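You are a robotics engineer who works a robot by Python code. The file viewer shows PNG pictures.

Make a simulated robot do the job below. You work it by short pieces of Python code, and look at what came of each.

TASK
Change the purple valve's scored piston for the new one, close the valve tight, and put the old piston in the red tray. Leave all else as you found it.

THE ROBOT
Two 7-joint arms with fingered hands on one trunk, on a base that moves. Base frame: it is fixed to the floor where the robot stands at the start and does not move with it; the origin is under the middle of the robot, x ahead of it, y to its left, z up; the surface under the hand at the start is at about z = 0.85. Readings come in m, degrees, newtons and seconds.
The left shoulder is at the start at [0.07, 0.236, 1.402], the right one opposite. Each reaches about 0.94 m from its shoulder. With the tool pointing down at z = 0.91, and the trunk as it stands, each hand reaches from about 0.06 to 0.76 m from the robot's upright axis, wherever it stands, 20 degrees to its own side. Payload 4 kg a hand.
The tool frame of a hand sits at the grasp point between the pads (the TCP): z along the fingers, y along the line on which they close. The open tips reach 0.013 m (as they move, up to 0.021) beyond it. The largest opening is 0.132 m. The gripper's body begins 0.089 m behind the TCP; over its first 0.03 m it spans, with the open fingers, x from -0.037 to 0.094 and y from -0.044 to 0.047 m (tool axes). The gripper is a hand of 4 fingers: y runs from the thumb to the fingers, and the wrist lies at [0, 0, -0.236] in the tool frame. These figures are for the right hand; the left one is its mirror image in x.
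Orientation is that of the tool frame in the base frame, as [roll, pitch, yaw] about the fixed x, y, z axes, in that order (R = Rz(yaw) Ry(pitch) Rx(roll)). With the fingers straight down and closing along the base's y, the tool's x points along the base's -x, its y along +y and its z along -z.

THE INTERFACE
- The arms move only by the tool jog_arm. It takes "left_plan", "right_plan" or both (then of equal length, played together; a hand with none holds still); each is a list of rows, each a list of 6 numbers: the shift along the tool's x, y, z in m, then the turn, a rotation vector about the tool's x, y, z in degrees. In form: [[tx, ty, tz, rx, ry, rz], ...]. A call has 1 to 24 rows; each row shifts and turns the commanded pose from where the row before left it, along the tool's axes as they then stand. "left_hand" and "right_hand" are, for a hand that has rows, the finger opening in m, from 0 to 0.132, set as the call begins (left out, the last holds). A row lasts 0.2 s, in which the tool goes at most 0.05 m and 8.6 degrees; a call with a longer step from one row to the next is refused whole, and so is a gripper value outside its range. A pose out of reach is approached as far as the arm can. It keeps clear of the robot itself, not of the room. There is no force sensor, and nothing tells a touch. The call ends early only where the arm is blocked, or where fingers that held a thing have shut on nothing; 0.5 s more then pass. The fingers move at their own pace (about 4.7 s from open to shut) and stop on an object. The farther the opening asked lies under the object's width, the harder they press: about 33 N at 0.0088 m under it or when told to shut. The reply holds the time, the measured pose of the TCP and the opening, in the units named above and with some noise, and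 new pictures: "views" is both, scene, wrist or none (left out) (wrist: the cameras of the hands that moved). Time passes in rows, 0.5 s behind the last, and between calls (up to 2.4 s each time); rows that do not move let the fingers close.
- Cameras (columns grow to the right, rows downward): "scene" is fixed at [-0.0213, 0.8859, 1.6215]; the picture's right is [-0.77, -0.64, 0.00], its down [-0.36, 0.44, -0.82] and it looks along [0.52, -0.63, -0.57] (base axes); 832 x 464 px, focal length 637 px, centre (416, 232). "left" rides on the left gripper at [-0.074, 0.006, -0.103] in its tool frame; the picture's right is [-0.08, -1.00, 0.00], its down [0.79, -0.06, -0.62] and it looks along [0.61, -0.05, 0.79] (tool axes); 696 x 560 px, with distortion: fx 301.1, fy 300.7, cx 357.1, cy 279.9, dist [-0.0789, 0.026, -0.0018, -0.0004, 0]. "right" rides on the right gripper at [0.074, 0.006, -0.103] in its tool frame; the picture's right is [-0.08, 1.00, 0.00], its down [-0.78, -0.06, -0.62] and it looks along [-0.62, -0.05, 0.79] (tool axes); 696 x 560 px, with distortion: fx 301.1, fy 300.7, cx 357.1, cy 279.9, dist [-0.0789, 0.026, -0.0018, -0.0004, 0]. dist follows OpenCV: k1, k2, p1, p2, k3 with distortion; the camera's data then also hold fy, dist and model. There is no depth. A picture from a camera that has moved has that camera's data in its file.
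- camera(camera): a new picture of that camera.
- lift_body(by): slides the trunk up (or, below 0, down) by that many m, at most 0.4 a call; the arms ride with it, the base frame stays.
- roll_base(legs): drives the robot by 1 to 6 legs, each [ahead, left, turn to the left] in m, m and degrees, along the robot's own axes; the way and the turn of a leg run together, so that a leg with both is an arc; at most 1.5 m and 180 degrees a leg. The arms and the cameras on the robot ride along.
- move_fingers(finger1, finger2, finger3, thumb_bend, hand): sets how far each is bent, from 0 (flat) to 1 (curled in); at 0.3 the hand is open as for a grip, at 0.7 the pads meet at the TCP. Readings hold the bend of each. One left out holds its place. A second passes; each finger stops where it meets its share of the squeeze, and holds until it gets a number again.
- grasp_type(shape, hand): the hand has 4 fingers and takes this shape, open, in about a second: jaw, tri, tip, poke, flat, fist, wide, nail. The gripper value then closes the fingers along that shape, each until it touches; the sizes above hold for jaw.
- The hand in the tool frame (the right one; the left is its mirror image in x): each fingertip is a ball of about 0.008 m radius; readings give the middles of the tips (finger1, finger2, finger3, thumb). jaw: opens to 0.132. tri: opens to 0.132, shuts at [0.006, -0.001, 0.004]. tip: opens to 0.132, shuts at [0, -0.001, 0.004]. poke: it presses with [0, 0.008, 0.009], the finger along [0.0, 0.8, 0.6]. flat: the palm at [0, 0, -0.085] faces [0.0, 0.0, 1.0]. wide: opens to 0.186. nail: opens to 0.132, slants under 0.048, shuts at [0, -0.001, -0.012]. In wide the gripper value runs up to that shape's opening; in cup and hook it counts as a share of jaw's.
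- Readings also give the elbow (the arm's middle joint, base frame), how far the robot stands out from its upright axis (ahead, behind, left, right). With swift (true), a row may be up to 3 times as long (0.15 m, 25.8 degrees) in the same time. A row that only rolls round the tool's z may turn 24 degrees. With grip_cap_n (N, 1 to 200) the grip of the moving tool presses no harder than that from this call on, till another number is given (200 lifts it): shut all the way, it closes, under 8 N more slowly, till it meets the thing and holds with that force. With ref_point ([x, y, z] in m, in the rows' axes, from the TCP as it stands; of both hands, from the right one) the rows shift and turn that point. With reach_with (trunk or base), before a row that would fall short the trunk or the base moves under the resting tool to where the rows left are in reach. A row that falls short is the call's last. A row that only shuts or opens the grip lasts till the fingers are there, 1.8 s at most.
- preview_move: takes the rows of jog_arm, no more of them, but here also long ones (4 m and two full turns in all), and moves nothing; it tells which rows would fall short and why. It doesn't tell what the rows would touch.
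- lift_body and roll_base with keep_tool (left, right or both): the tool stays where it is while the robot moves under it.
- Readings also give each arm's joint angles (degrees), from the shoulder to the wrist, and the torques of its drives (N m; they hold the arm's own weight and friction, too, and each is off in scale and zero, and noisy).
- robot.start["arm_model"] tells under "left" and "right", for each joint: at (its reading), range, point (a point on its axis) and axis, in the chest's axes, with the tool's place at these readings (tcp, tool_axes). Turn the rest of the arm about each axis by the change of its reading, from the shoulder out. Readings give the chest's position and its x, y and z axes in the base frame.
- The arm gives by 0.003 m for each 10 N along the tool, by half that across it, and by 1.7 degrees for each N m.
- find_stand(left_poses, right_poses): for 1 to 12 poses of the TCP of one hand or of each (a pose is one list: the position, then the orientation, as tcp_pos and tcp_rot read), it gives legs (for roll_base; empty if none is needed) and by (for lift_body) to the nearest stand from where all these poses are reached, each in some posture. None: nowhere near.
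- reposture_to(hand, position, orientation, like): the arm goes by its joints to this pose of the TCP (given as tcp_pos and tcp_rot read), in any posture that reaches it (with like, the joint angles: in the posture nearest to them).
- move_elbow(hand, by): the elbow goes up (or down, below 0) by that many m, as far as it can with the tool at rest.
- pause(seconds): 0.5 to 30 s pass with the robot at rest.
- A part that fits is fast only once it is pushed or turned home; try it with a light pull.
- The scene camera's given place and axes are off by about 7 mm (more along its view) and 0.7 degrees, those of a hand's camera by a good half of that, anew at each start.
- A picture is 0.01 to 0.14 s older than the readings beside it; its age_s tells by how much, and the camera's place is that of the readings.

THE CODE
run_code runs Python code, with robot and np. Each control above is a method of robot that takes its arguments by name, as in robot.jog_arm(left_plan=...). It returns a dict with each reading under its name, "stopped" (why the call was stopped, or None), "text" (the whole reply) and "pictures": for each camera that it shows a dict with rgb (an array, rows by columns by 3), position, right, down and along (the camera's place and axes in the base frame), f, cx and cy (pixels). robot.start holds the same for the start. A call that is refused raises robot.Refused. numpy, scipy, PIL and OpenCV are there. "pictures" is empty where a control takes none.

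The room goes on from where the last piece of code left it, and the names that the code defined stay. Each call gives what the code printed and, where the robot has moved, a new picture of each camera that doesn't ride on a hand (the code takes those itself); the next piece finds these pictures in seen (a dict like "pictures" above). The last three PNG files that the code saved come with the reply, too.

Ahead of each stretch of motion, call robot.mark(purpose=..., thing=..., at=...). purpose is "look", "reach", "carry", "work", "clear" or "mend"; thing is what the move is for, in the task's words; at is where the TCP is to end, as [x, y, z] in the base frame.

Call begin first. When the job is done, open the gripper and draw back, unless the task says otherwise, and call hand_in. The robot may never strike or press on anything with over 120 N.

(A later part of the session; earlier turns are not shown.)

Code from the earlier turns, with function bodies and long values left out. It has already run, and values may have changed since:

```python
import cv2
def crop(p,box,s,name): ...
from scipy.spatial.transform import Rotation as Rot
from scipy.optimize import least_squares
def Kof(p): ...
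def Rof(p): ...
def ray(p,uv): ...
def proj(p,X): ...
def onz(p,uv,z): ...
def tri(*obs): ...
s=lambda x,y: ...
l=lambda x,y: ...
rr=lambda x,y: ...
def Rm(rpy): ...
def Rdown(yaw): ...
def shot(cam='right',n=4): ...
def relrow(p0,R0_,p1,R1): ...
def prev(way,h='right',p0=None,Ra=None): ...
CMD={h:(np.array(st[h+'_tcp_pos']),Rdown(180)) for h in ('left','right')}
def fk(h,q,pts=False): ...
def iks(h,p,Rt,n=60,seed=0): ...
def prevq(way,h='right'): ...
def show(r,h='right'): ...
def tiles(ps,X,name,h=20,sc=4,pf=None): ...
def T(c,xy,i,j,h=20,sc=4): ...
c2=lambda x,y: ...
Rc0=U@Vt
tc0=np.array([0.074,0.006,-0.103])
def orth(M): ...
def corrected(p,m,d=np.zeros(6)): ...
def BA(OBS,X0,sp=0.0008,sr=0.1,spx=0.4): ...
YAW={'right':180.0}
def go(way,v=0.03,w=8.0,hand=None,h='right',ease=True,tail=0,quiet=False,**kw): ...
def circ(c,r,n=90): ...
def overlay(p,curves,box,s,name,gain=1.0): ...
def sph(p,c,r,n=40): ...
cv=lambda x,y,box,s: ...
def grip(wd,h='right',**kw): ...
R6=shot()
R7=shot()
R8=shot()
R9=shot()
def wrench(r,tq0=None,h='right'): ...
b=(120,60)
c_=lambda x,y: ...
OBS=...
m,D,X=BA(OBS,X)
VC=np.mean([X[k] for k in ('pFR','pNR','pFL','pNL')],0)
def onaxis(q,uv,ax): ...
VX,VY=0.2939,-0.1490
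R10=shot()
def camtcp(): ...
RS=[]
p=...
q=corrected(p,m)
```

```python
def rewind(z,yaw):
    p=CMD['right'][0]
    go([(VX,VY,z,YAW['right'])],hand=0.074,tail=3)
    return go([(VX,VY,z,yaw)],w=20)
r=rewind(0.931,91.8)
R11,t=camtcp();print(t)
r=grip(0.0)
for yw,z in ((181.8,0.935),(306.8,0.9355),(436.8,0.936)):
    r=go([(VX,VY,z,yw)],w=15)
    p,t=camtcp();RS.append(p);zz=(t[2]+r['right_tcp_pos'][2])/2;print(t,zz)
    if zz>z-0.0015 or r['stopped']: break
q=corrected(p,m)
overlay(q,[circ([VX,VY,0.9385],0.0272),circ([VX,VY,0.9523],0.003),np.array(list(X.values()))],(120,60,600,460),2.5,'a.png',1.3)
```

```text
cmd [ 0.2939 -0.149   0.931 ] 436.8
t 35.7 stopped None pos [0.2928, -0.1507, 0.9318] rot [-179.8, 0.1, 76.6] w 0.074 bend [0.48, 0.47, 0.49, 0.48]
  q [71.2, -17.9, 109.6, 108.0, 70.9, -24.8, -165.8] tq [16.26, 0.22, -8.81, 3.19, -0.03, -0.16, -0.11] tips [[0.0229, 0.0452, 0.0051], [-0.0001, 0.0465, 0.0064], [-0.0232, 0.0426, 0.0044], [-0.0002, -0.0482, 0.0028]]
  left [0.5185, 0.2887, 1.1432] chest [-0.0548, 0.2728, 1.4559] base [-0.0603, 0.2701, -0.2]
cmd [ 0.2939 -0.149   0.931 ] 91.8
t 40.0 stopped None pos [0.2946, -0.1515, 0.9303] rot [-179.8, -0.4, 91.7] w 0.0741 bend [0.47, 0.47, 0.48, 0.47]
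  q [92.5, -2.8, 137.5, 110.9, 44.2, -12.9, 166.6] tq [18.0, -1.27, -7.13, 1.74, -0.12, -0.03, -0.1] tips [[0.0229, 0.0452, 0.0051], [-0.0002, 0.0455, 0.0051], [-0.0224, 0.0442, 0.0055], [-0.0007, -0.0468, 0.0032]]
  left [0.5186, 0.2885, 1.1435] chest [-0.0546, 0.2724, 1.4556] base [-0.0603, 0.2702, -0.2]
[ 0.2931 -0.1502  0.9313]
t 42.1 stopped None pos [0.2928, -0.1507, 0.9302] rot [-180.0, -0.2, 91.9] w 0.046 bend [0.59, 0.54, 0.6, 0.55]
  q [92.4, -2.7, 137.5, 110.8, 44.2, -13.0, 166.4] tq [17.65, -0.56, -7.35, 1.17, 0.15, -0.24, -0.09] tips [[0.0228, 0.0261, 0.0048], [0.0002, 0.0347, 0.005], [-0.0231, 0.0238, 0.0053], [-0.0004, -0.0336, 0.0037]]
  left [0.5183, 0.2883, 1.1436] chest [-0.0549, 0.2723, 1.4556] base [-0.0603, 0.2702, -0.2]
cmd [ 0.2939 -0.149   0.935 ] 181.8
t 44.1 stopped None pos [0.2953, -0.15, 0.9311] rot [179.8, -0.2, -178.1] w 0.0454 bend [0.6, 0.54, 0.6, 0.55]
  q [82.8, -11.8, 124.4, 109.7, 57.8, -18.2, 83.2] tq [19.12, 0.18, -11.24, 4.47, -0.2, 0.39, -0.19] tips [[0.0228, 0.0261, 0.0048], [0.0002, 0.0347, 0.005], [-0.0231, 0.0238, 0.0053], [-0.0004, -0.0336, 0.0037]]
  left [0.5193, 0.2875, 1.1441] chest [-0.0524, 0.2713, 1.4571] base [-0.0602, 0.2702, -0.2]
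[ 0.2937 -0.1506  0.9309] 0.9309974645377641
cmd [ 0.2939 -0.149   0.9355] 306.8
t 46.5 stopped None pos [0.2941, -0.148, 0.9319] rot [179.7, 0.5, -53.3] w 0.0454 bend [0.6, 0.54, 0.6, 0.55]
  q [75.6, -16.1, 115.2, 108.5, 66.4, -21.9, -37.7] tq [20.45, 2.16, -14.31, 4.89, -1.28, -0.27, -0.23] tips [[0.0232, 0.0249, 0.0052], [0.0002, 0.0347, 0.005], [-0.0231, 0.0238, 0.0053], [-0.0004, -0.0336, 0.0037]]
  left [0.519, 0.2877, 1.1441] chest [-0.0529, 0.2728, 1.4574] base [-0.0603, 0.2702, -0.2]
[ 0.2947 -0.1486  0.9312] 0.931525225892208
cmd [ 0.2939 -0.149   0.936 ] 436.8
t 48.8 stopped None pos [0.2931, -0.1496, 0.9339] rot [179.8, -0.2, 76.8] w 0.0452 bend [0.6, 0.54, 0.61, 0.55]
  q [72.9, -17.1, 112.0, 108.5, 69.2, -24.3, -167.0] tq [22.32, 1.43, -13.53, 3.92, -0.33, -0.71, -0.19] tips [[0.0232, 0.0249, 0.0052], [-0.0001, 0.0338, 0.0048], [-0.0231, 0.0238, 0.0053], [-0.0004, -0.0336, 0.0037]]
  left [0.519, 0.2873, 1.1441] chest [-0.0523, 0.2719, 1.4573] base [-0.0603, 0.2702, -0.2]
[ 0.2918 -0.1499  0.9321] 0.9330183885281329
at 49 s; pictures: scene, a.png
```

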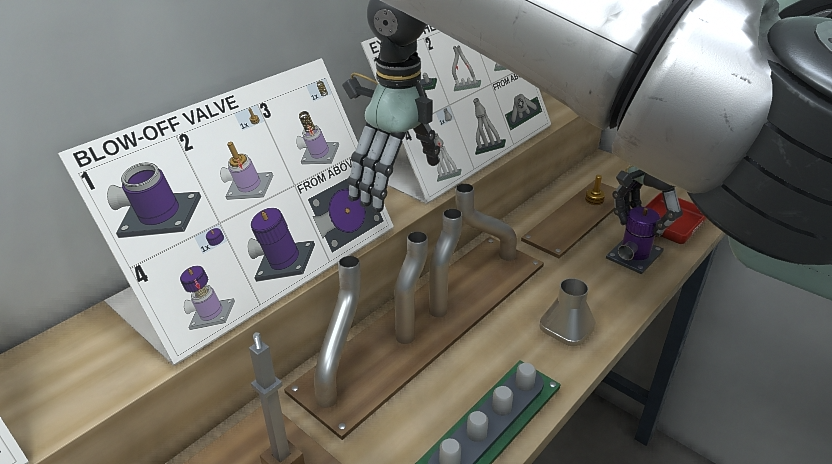

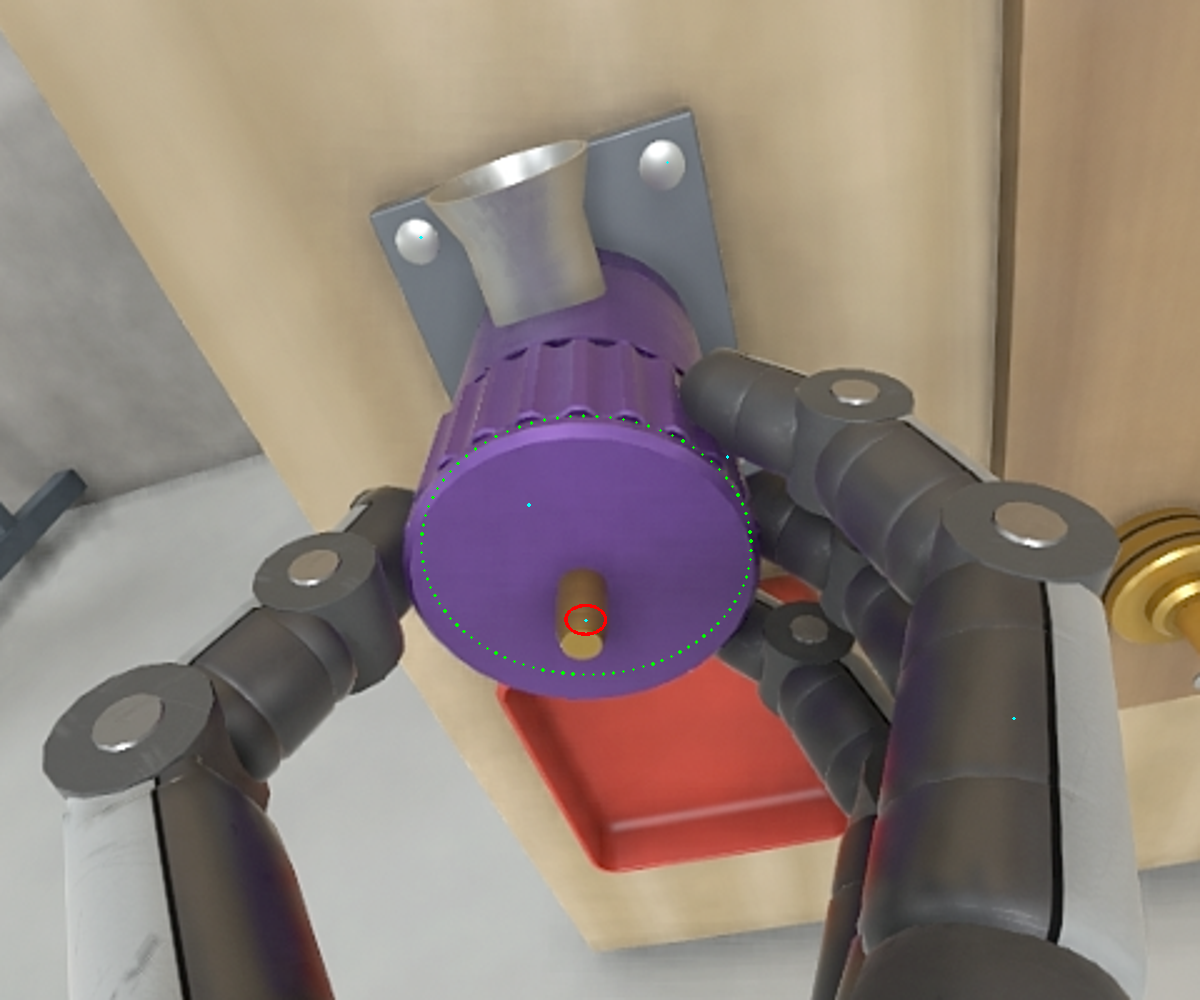

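```python
r=rewind(0.932,91.8)
R12,t=camtcp();print(t)
r=grip(0.0)
R13,t=camtcp();print(t)
for yw,z in ((181.8,0.936),(306.8,0.9366),(436.8,0.9372)):
    r=go([(VX,VY,z,yw)],w=15)
    p,t=camtcp();RS.append(p);zz=(t[2]+r['right_tcp_pos'][2])/2;print(t,zz)
    if zz>z-0.0015 or r['stopped']: break
q=corrected(p,m)
overlay(q,[circ([VX,VY,0.9385],0.0272),circ([VX,VY,0.9523],0.003),np.array(list(X.values()))],(120,60,600,460),2.5,'a.png',1.3)
```

```text
cmd [ 0.2939 -0.149   0.932 ] 436.8
t 50.1 stopped None pos [0.2949, -0.1491, 0.9327] rot [179.9, -0.1, 76.6] w 0.0758 bend [0.48, 0.46, 0.48, 0.47]
  q [72.9, -17.1, 111.9, 108.1, 69.1, -24.0, -166.4] tq [16.52, 0.39, -8.84, 3.64, -0.07, -0.1, -0.11] tips [[0.0231, 0.0434, 0.0053], [0.0008, 0.0479, 0.0055], [-0.023, 0.0447, 0.0051], [0.0001, -0.0482, 0.004]]
  left [0.5179, 0.2892, 1.1436] chest [-0.0542, 0.2726, 1.459] base [-0.0602, 0.2702, -0.2]
cmd [ 0.2939 -0.149   0.932 ] 91.8
t 54.3 stopped None pos [0.2945, -0.1496, 0.9325] rot [-179.9, -0.3, 91.6] w 0.075 bend [0.48, 0.48, 0.47, 0.47]
  q [91.9, -4.0, 136.0, 110.8, 45.8, -13.0, 167.6] tq [17.66, -0.73, -7.42, 1.29, -0.05, -0.12, -0.13] tips [[0.0228, 0.0449, 0.0056], [0.0004, 0.0453, 0.0055], [-0.023, 0.0447, 0.0051], [0.0, -0.0466, 0.0039]]
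  left [0.517, 0.2884, 1.144] chest [-0.0546, 0.2719, 1.4567] base [-0.0603, 0.2702, -0.2]
[ 0.2949 -0.1507  0.9326]
t 57.3 stopped None pos [0.294, -0.15, 0.9334] rot [179.9, -0.3, 92.0] w 0.0448 bend [0.6, 0.55, 0.61, 0.54]
  q [91.8, -4.0, 136.1, 110.9, 45.8, -13.2, 167.3] tq [20.01, -1.13, -8.89, 1.75, -0.03, -0.29, -0.17] tips [[0.0231, 0.0242, 0.0038], [-0.0001, 0.0326, 0.0056], [-0.0235, 0.0243, 0.0043], [0.0002, -0.0345, 0.0027]]
  left [0.5171, 0.2886, 1.144] chest [-0.0545, 0.2721, 1.4566] base [-0.0603, 0.2702, -0.2]
[ 0.2949 -0.149   0.9322]
cmd [ 0.2939 -0.149   0.936 ] 181.8
t 59.9 stopped None pos [0.2947, -0.1495, 0.9375] rot [179.9, 0.1, -178.3] w 0.0448 bend [0.6, 0.55, 0.61, 0.54]
  q [82.6, -12.3, 122.9, 110.1, 59.5, -18.4, 83.3] tq [16.27, 0.4, -7.4, 2.75, 0.03, 0.28, -0.23] tips [[0.0231, 0.0242, 0.0038], [-0.0001, 0.0326, 0.0056], [-0.0235, 0.0243, 0.0043], [0.0002, -0.0345, 0.0027]]
  left [0.5184, 0.2885, 1.1446] chest [-0.054, 0.2724, 1.4577] base [-0.0603, 0.2702, -0.2]
[ 0.2941 -0.1492  0.9376] 0.937560021623209
at 60 s; pictures: scene, a.png
```

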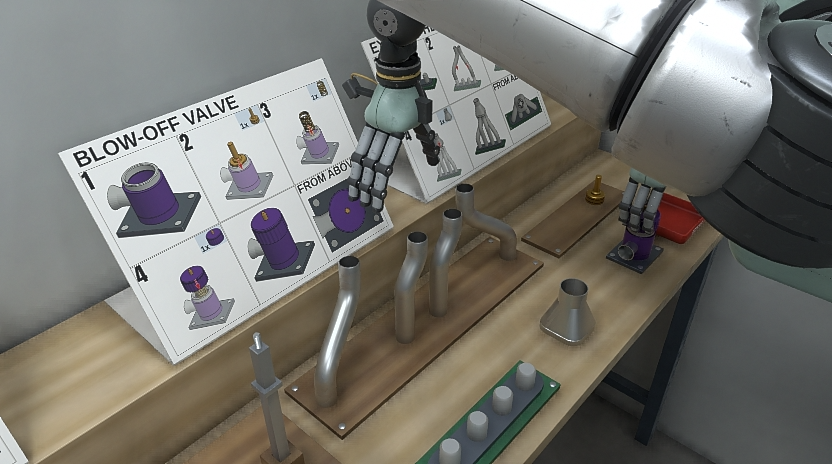

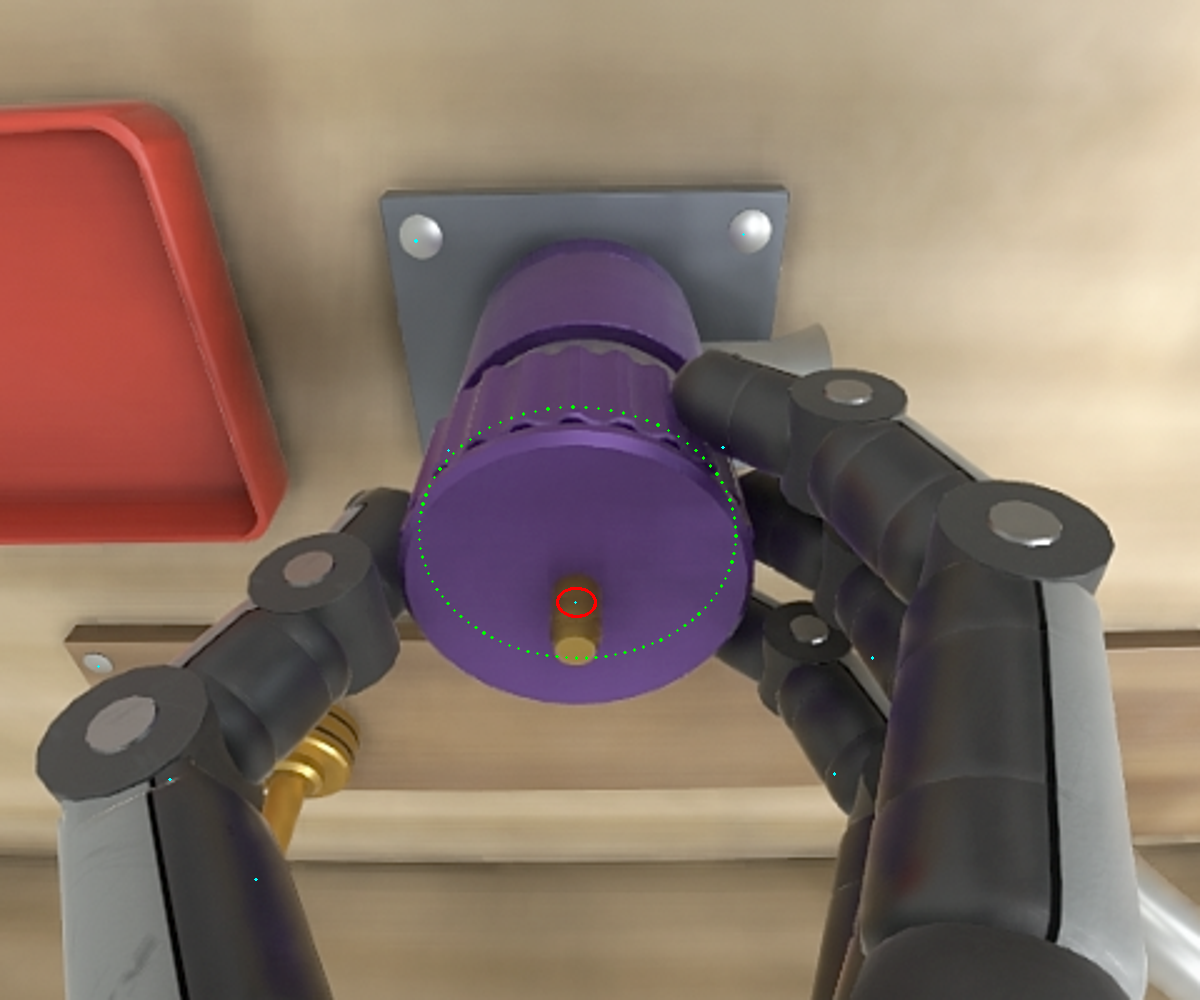

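```python
Rfree=p
CAP=(0.447,-0.105)
robot.mark(purpose='carry',thing="purple valve's cap",at=[CAP[0],CAP[1],0.876])
r=go([(VX,VY,1.0,181.8)],v=0.012)
R14,t=camtcp();print(t);q=corrected(R14,m)
overlay(q,[np.array(list(X.values()))],(120,60,600,460),2.5,'a.png',1.3)
L3=shot('left',6);crop(L3,(560,250,696,400),7,'b.png');S3=shot('scene',6);crop(S3,(590,160,700,280),8,'c.png')
print(prevq([([CAP[0],CAP[1],0.98],Rdown(180)),([CAP[0],CAP[1],0.875],Rdown(180))]))
```

```text
cmd [ 0.2939 -0.149   1.    ] 181.8
t 61.7 stopped None pos [0.2931, -0.1502, 1.0019] rot [179.9, 0.0, -178.3] w 0.044 bend [0.65, 0.55, 0.59, 0.54]
  q [89.4, -14.2, 118.2, 118.2, 65.0, -13.7, 77.2] tq [17.56, 0.26, -9.08, 1.71, 0.0, -0.12, -0.08] tips [[0.0229, 0.0173, 0.0038], [-0.0001, 0.0326, 0.0056], [-0.0235, 0.0263, 0.0068], [0.0002, -0.0345, 0.0027]]
  left [0.5184, 0.2884, 1.1446] chest [-0.054, 0.2723, 1.4576] base [-0.0603, 0.2702, -0.2]
[ 0.294  -0.1504  1.0014]
every row is in reach
at 62 s; pictures: scene, a.png, b.png, c.png
```

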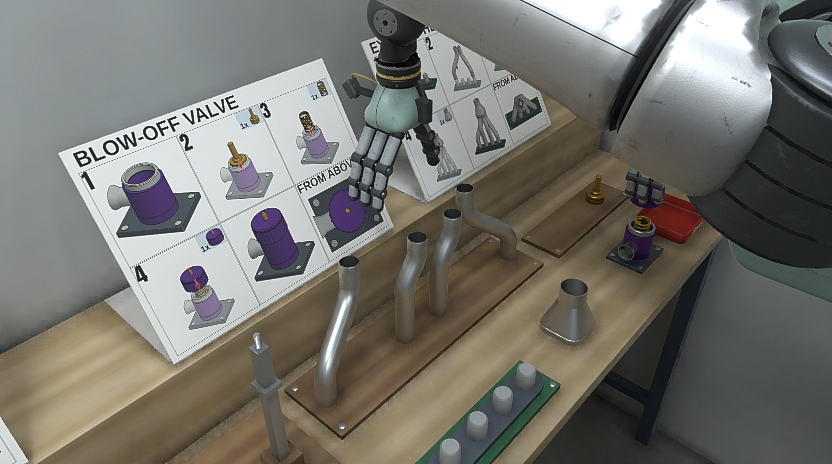

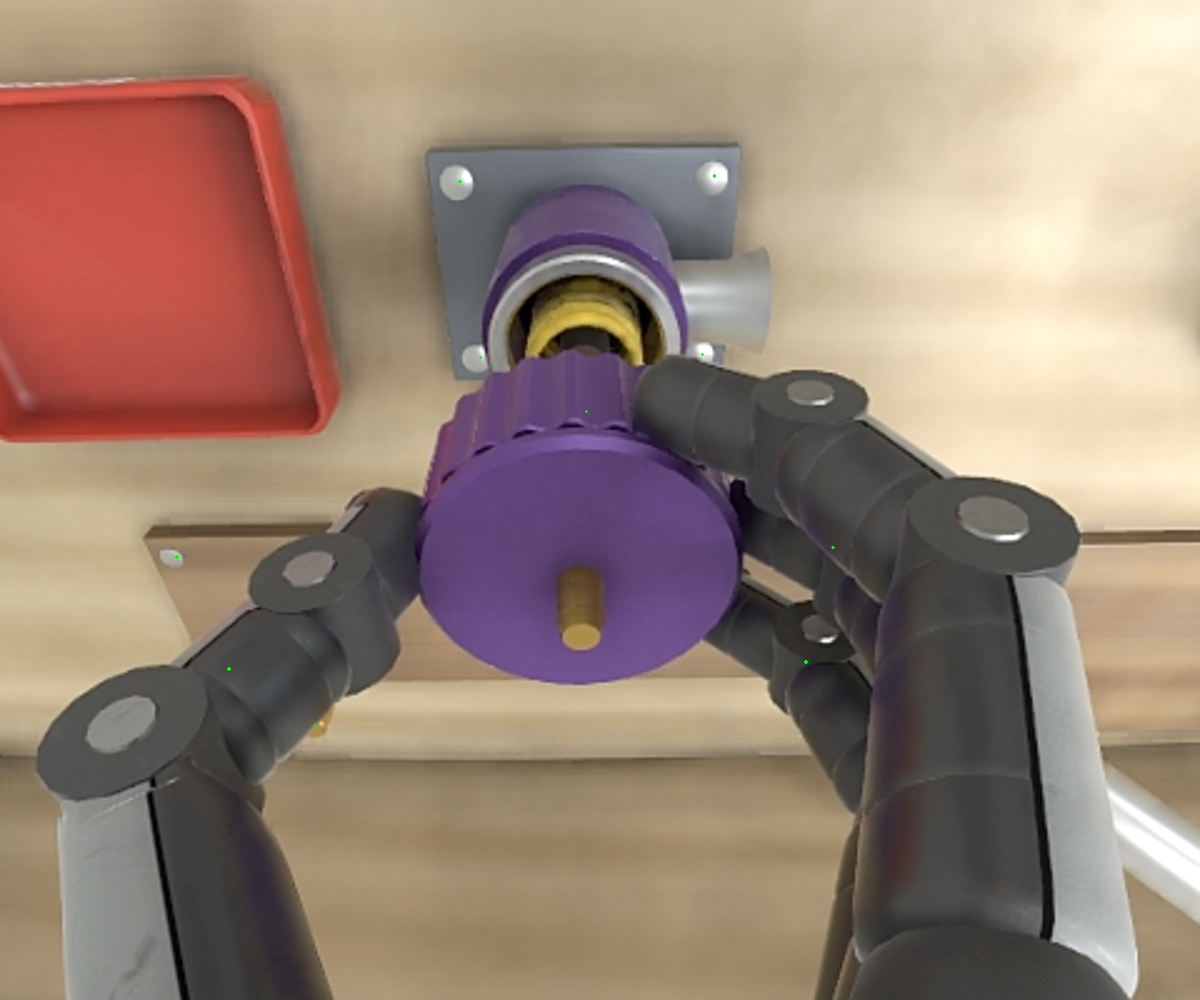

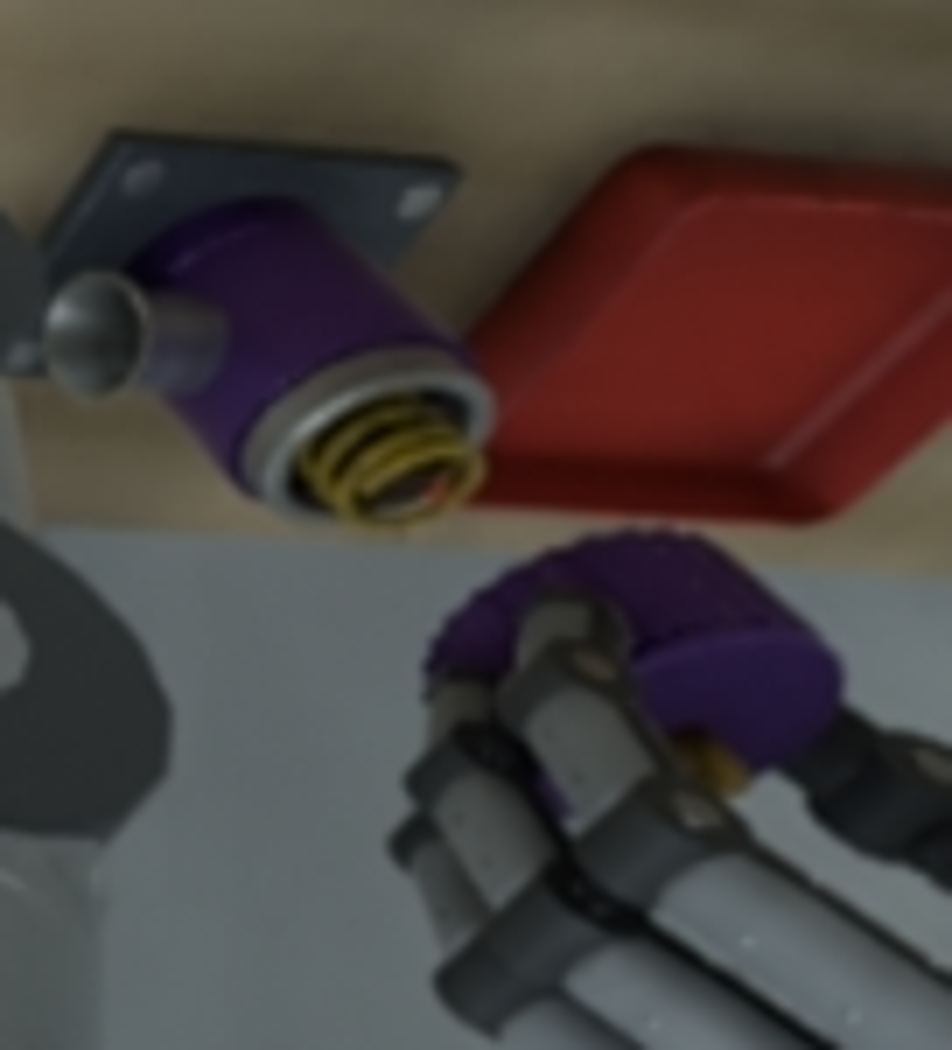

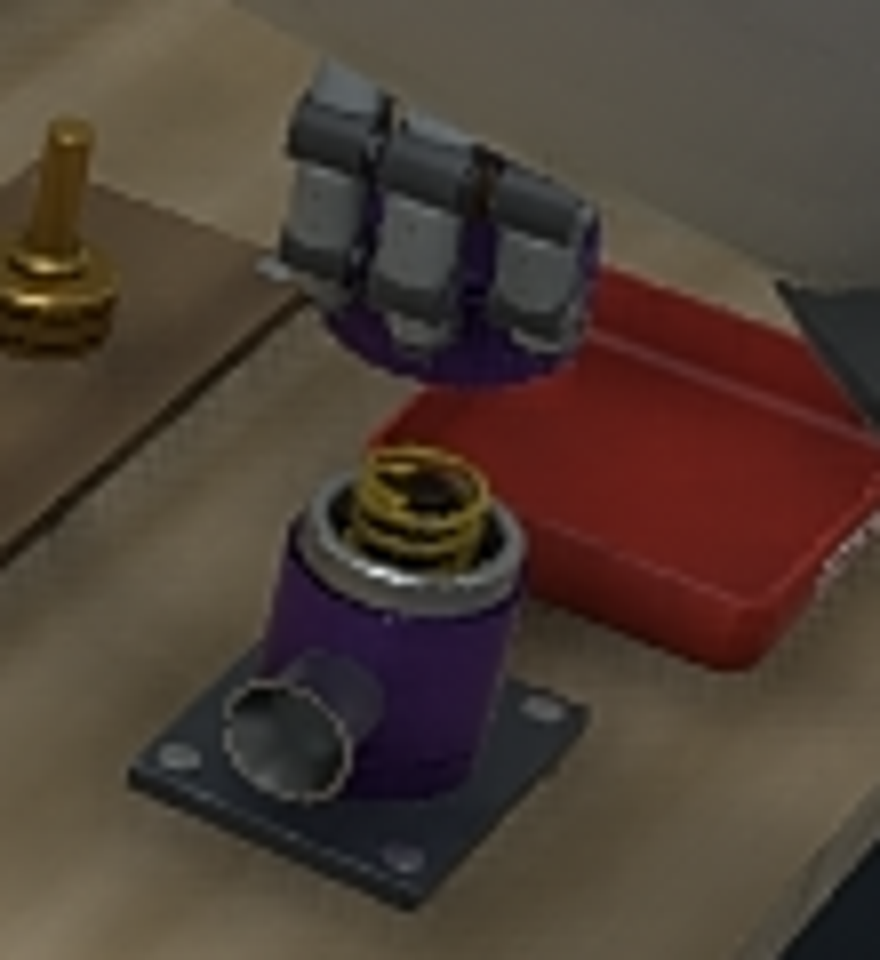

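```python
def toolcam(p):
    q=dict(p);q['position']=tc0+m[:3];Rn=Rc0@Rot.from_rotvec(m[3:]).as_matrix();q['right'],q['down'],q['along']=Rn.T;return q
R14b=shot(n=6)
overlay(toolcam(Rfree),[],(260,170,440,360),6,'a.png',1.5)
overlay(toolcam(R14b),[],(260,170,440,360),6,'b.png',1.5)
```

```text
at 62 s; pictures: a.png, b.png
```

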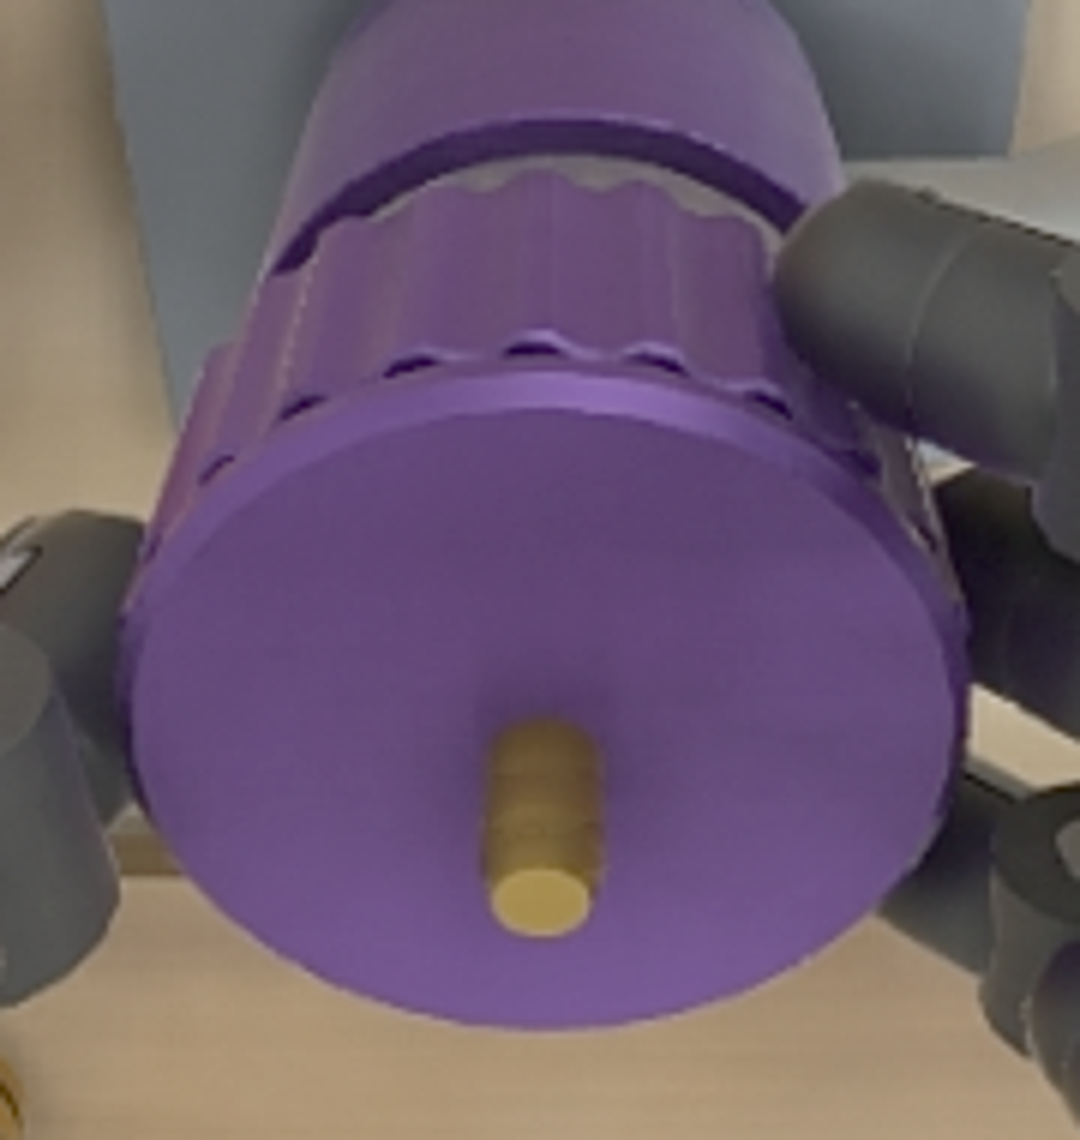

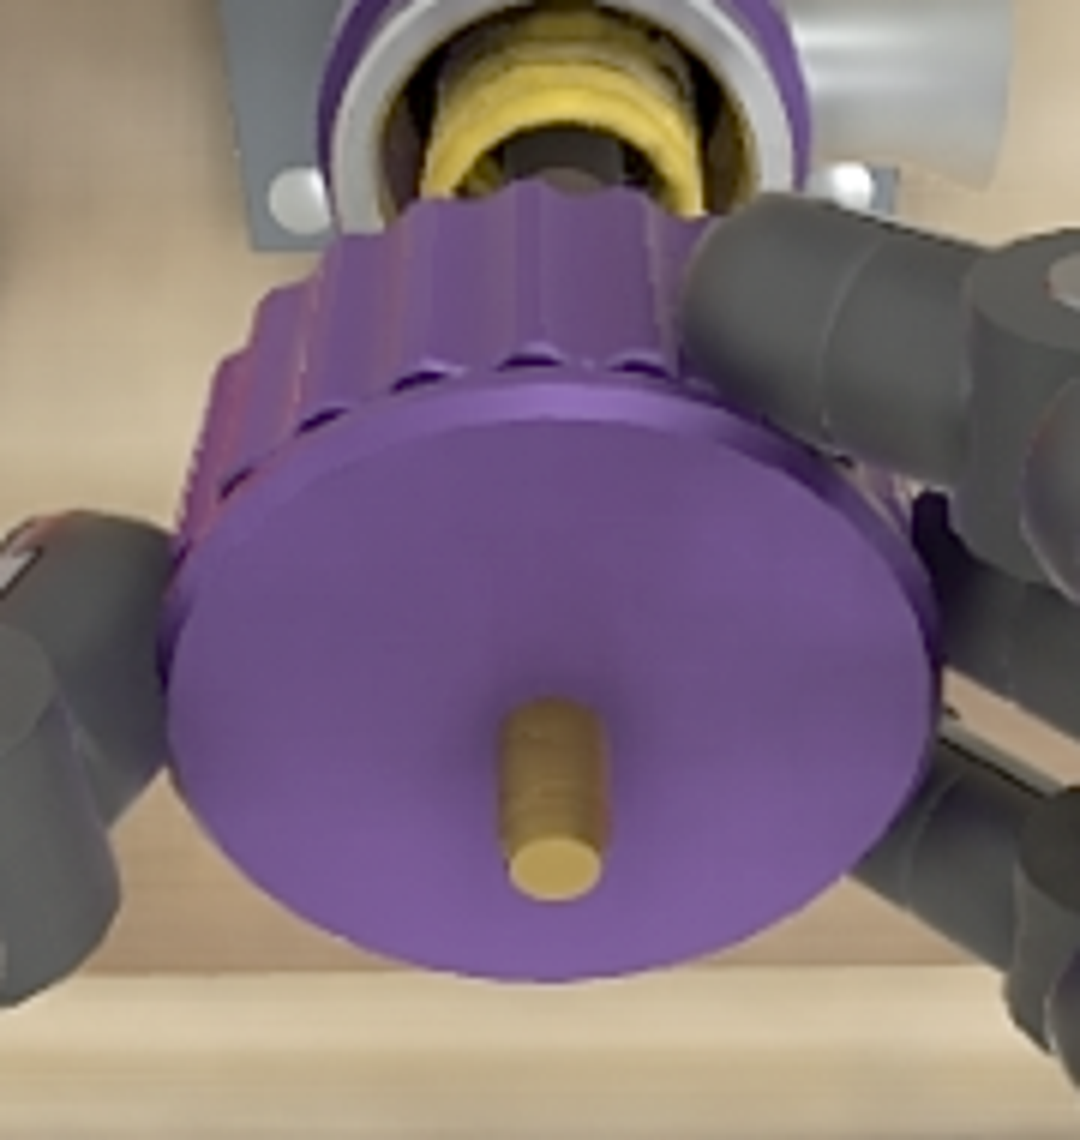

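```python
def ring(c,n,r,k=180):
    n=np.array(n)/np.linalg.norm(n);a=np.cross(n,[0,1,0]);a/=np.linalg.norm(a);b=np.cross(n,a);t=np.linspace(0,2*np.pi,k)[:,None]
    return np.array(c)+r*(a*np.cos(t)+b*np.sin(t))
def ringres(q,uvs,c,n,r):
    out=[]
    for uv in uvs:
        o,v=ray(q,uv);P_=o+v*((c-o)@n)/(v@n);out.append(np.linalg.norm(P_-c)-r)
    return np.array(out)
def capfit(q,edge,nip,r=None,hn=None,c0=(0,0,-0.01),up=-1):
    def f(x):
        n=np.array([x[3],x[4],up]);n/=np.linalg.norm(n)
        return np.r_[ringres(q,edge,x[:3],n,r)/0.0004,proj(q,x[:3]+n*hn)[0]-nip]
    s_=least_squares(f,np.r_[c0,0,0],x_scale=0.01);return s_.x[:3],np.degrees(s_.x[3:]),s_.cost
c6=lambda x,y:cv(x,y,(260,170),6)
eA=[c6(*a) for a in [(540,409),(400,428),(260,495),(170,590),(133,700),(170,850),(350,995),(545,1029),(750,990),(900,880),(953,710),(890,560),(790,472),(680,425)]]
eB=[c6(*a) for a in [(550,419),(400,440),(280,505),(195,600),(168,705),(215,840),(380,955),(555,982),(730,950),(870,850),(931,690),(880,560),(790,480),(680,433)]]
tq=toolcam(R14b)
for hn in (0.013,0.014):
    print(capfit(tq,eA,c6(541,902),0.0272,hn));print(capfit(tq,eB,c6(555,868),0.0272,hn))
```

```text
(array([ 0.0005,  0.0003, -0.0128]), array([0.1397, 0.5035]), np.float64(0.8223829480885373))
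(array([-0.0044,  0.0002, -0.0046]), array([-1.8967,  1.3481]), np.float64(0.6277853929020856))
(array([ 0.0001,  0.0002, -0.0123]), array([0.7847, 0.5404]), np.float64(2.926463016160523))
(array([-0.0048,  0.0002, -0.0041]), array([-1.349 ,  1.3872]), np.float64(2.7747438541898495))
at 62 s; pictures: none, as the robot has not moved
```

```python
def shift(a,b,box):
    A=cv2.cvtColor(a['rgb'],cv2.COLOR_RGB2GRAY)[box[1]:box[3],box[0]:box[2]].astype(np.float32);B=cv2.cvtColor(b['rgb'],cv2.COLOR_RGB2GRAY)[box[1]:box[3],box[0]:box[2]].astype(np.float32)
    W=np.eye(2,3,dtype=np.float32);cc,W=cv2.findTransformECC(A,B,W,cv2.MOTION_TRANSLATION,(3,100,1e-6),None,1);return W[:,2].round(2)
ps=[robot.camera(camera='right')['pictures']['right'] for _ in range(8)]
for p in [R14b]+sorted(ps,key=lambda p:-p['age_s']): print(p['age_s'],p['position'],shift(R14,p,(325,280,380,345)),shift(R14,p,(310,220,370,250)))
```

```text
0.101 [ 0.2199 -0.1465  1.1044] [ 0.01 -0.  ] [-0.03 -0.  ]
0.101 [ 0.2199 -0.1465  1.1044] [0.02 0.  ] [-0.02  0.01]
0.101 [ 0.2199 -0.1465  1.1044] [-0.  0.] [-0.02  0.01]
0.101 [ 0.2199 -0.1465  1.1044] [ 0.01 -0.01] [-0.03 -0.  ]
0.101 [ 0.2199 -0.1465  1.1044] [ 0.02 -0.01] [-0.02  0.  ]
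0.101 [ 0.2199 -0.1465  1.1044] [ 0.01 -0.01] [-0.01 -0.01]
0.101 [ 0.2199 -0.1465  1.1044] [-0. -0.] [-0.01  0.01]
0.101 [ 0.2199 -0.1465  1.1044] [ 0.02 -0.01] [-0.02  0.  ]
0.101 [ 0.2199 -0.1465  1.1044] [0. 0.] [-0.02  0.01]
at 62 s; pictures: none, as the robot has not moved
```

```python
CAP=(0.442,-0.108)
robot.mark(purpose='carry',thing="purple valve's cap",at=[CAP[0],CAP[1],0.882])
r=go([(0.36,-0.13,0.995,181),(0.42,-0.113,0.96,180.3),(CAP[0],CAP[1],0.92,180),(CAP[0],CAP[1],0.895,180)],v=0.022)
R15,t=camtcp();print(t);q=corrected(R15,m)
print(shift(R14,R15,(325,280,380,325)))
overlay(q,[np.array(list(X.values()))],(0,0,696,560),2,'a.png',1.3)
S3=shot('scene',6);crop(S3,(510,160,680,280),8,'c.png')
```

```text
cmd [ 0.442 -0.108  0.895] 180.0
t 64.4 stopped None pos [0.4414, -0.1093, 0.8972] rot [180.0, -0.3, -179.8] w 0.0442 bend [0.65, 0.55, 0.59, 0.54]
  q [81.0, -14.0, 124.5, 82.2, 52.5, -4.1, 110.2] tq [21.18, -0.3, -8.68, 0.53, -0.05, -0.24, -0.14] tips [[0.0229, 0.0173, 0.0038], [-0.0001, 0.0326, 0.0056], [-0.0235, 0.0263, 0.0068], [0.0002, -0.0345, 0.0027]]
  left [0.5183, 0.2885, 1.1447] chest [-0.0535, 0.2725, 1.4577] base [-0.0603, 0.2702, -0.2]
[ 0.4393 -0.109   0.896 ]
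[-0.2  -0.09]
at 64 s; pictures: scene, a.png, c.png
```

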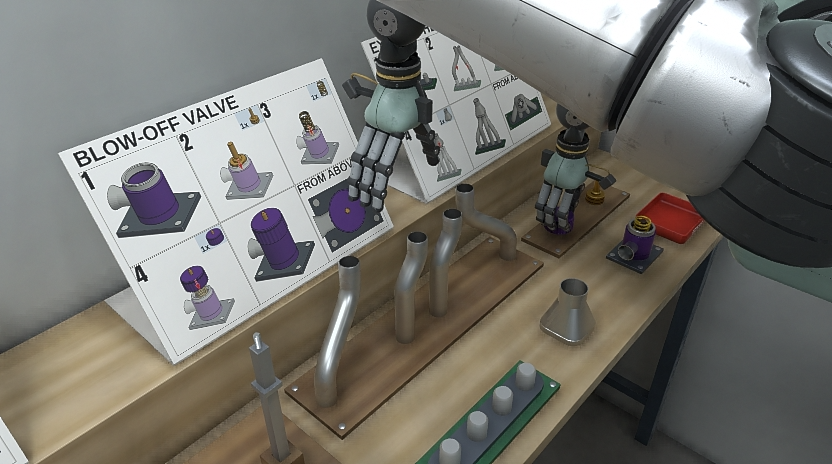

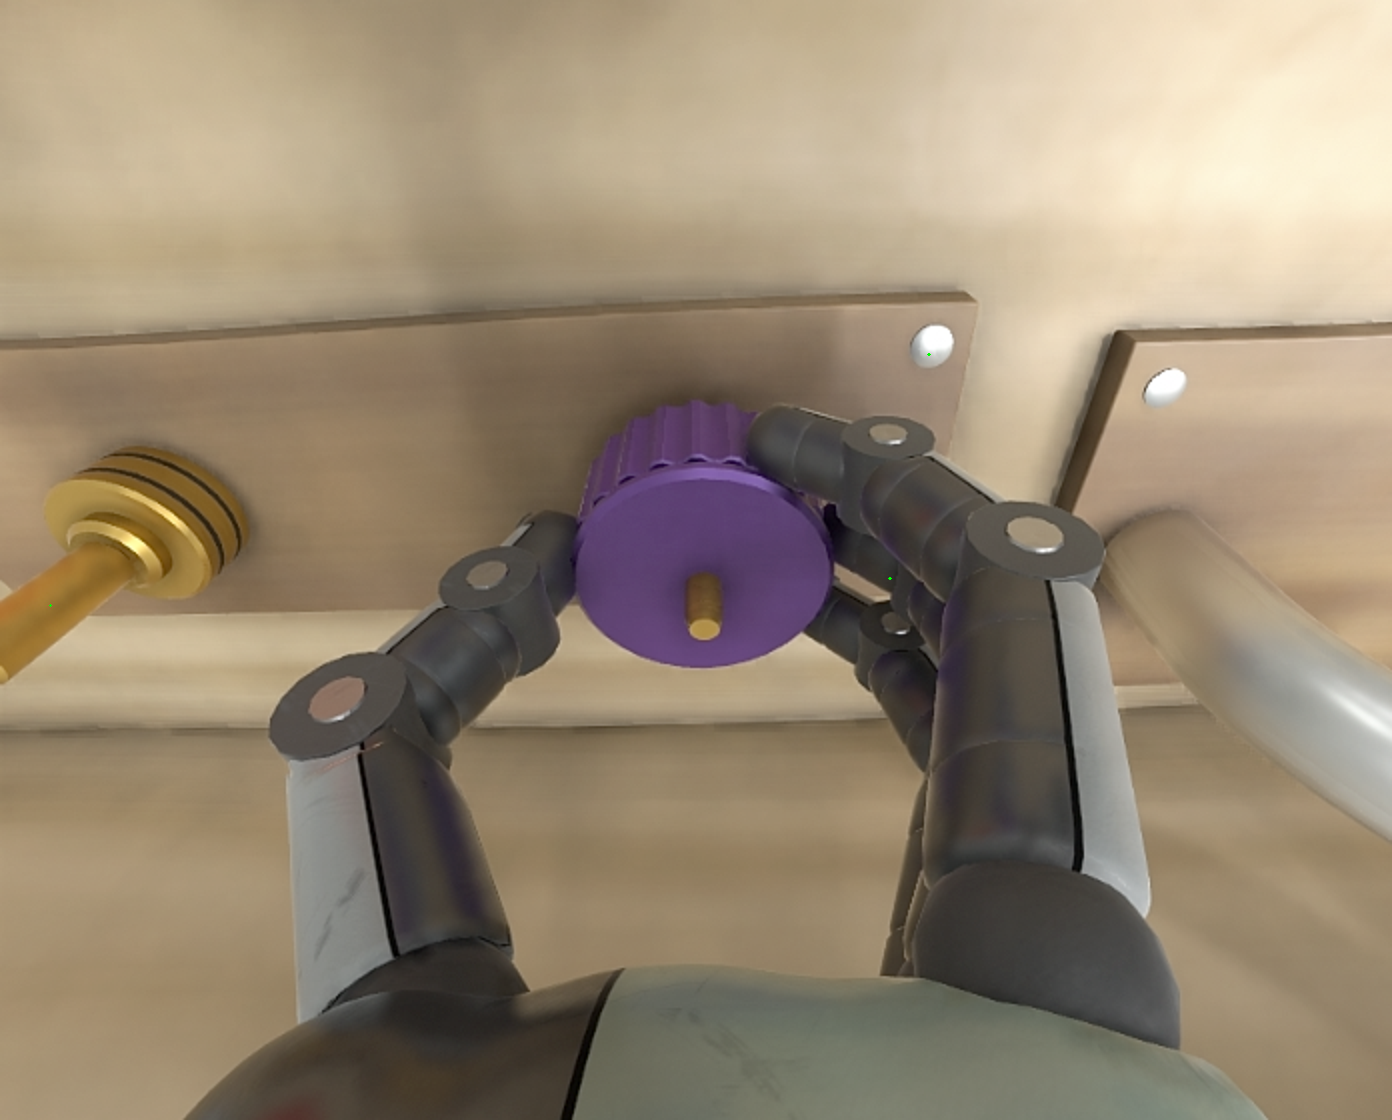

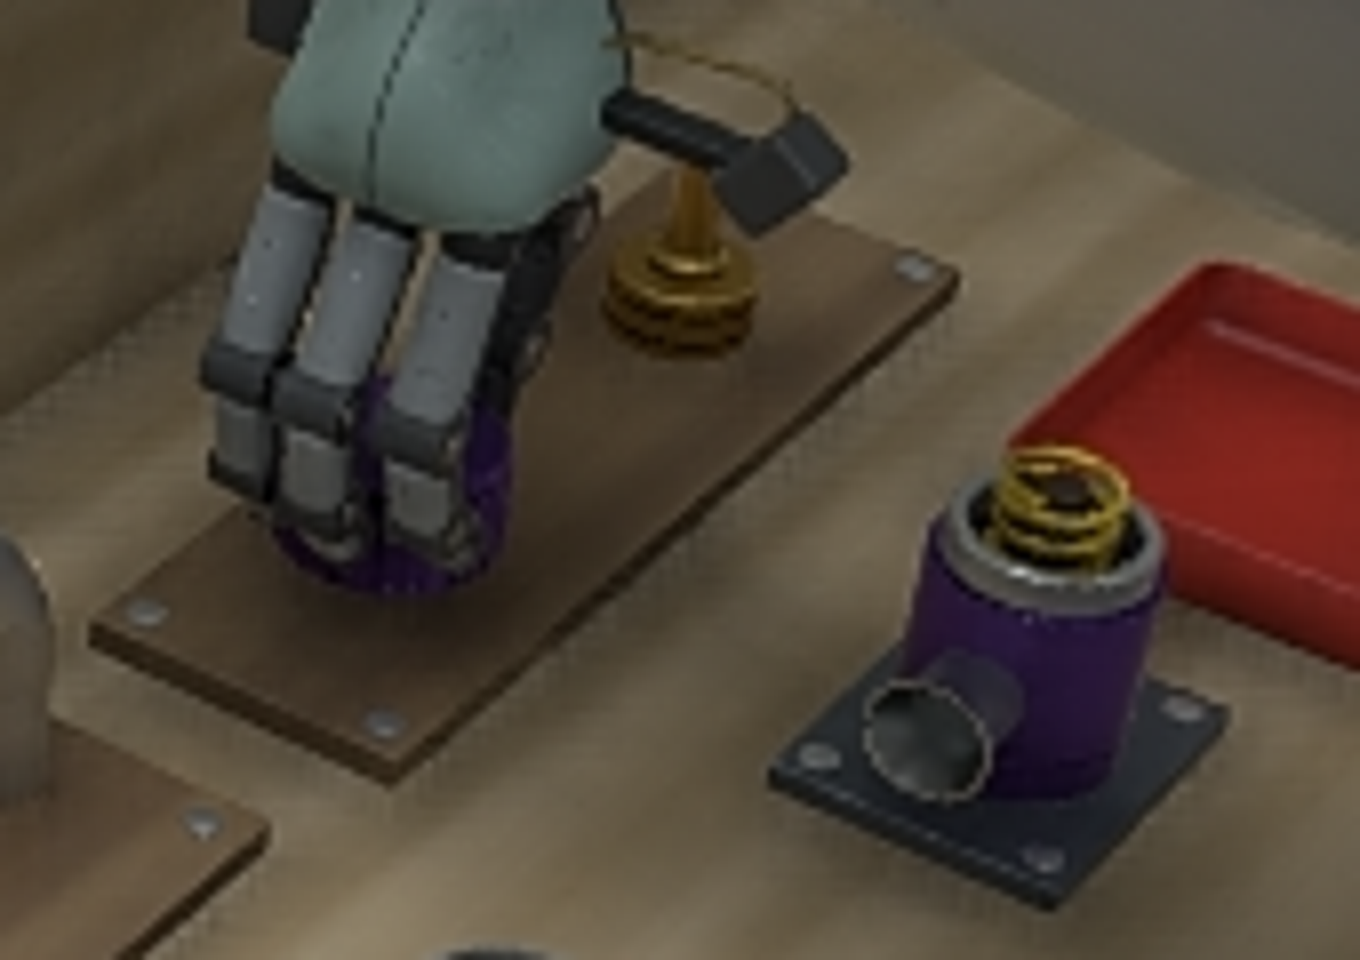

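```python
r=go([(CAP[0],CAP[1],0.879,180)],v=0.005)
R16,t=camtcp();print(t);q=corrected(R16,m)
print(shift(R15,R16,(325,280,380,325)))
overlay(q,[np.array(list(X.values()))],(120,60,600,460),2.5,'a.png',1.3)
S3=shot('scene',6);crop(S3,(510,160,680,280),8,'c.png')
```

```text
cmd [ 0.442 -0.108  0.879] 180.0
t 65.6 stopped None pos [0.4404, -0.1085, 0.884] rot [-179.9, 0.1, -179.9] w 0.0442 bend [0.64, 0.55, 0.59, 0.54]
  q [79.5, -13.0, 125.0, 79.9, 51.5, -4.3, 111.0] tq [18.71, -0.31, -6.42, -0.38, 0.08, -0.31, -0.15] tips [[0.0229, 0.0173, 0.0038], [-0.0004, 0.0321, 0.0052], [-0.023, 0.0262, 0.0045], [0.0002, -0.0345, 0.0027]]
  left [0.5169, 0.2899, 1.1433] chest [-0.0549, 0.2732, 1.4571] base [-0.0603, 0.2702, -0.2]
[ 0.4407 -0.1094  0.884 ]
[-0.64 -0.22]
at 66 s; pictures: scene, a.png, c.png
```

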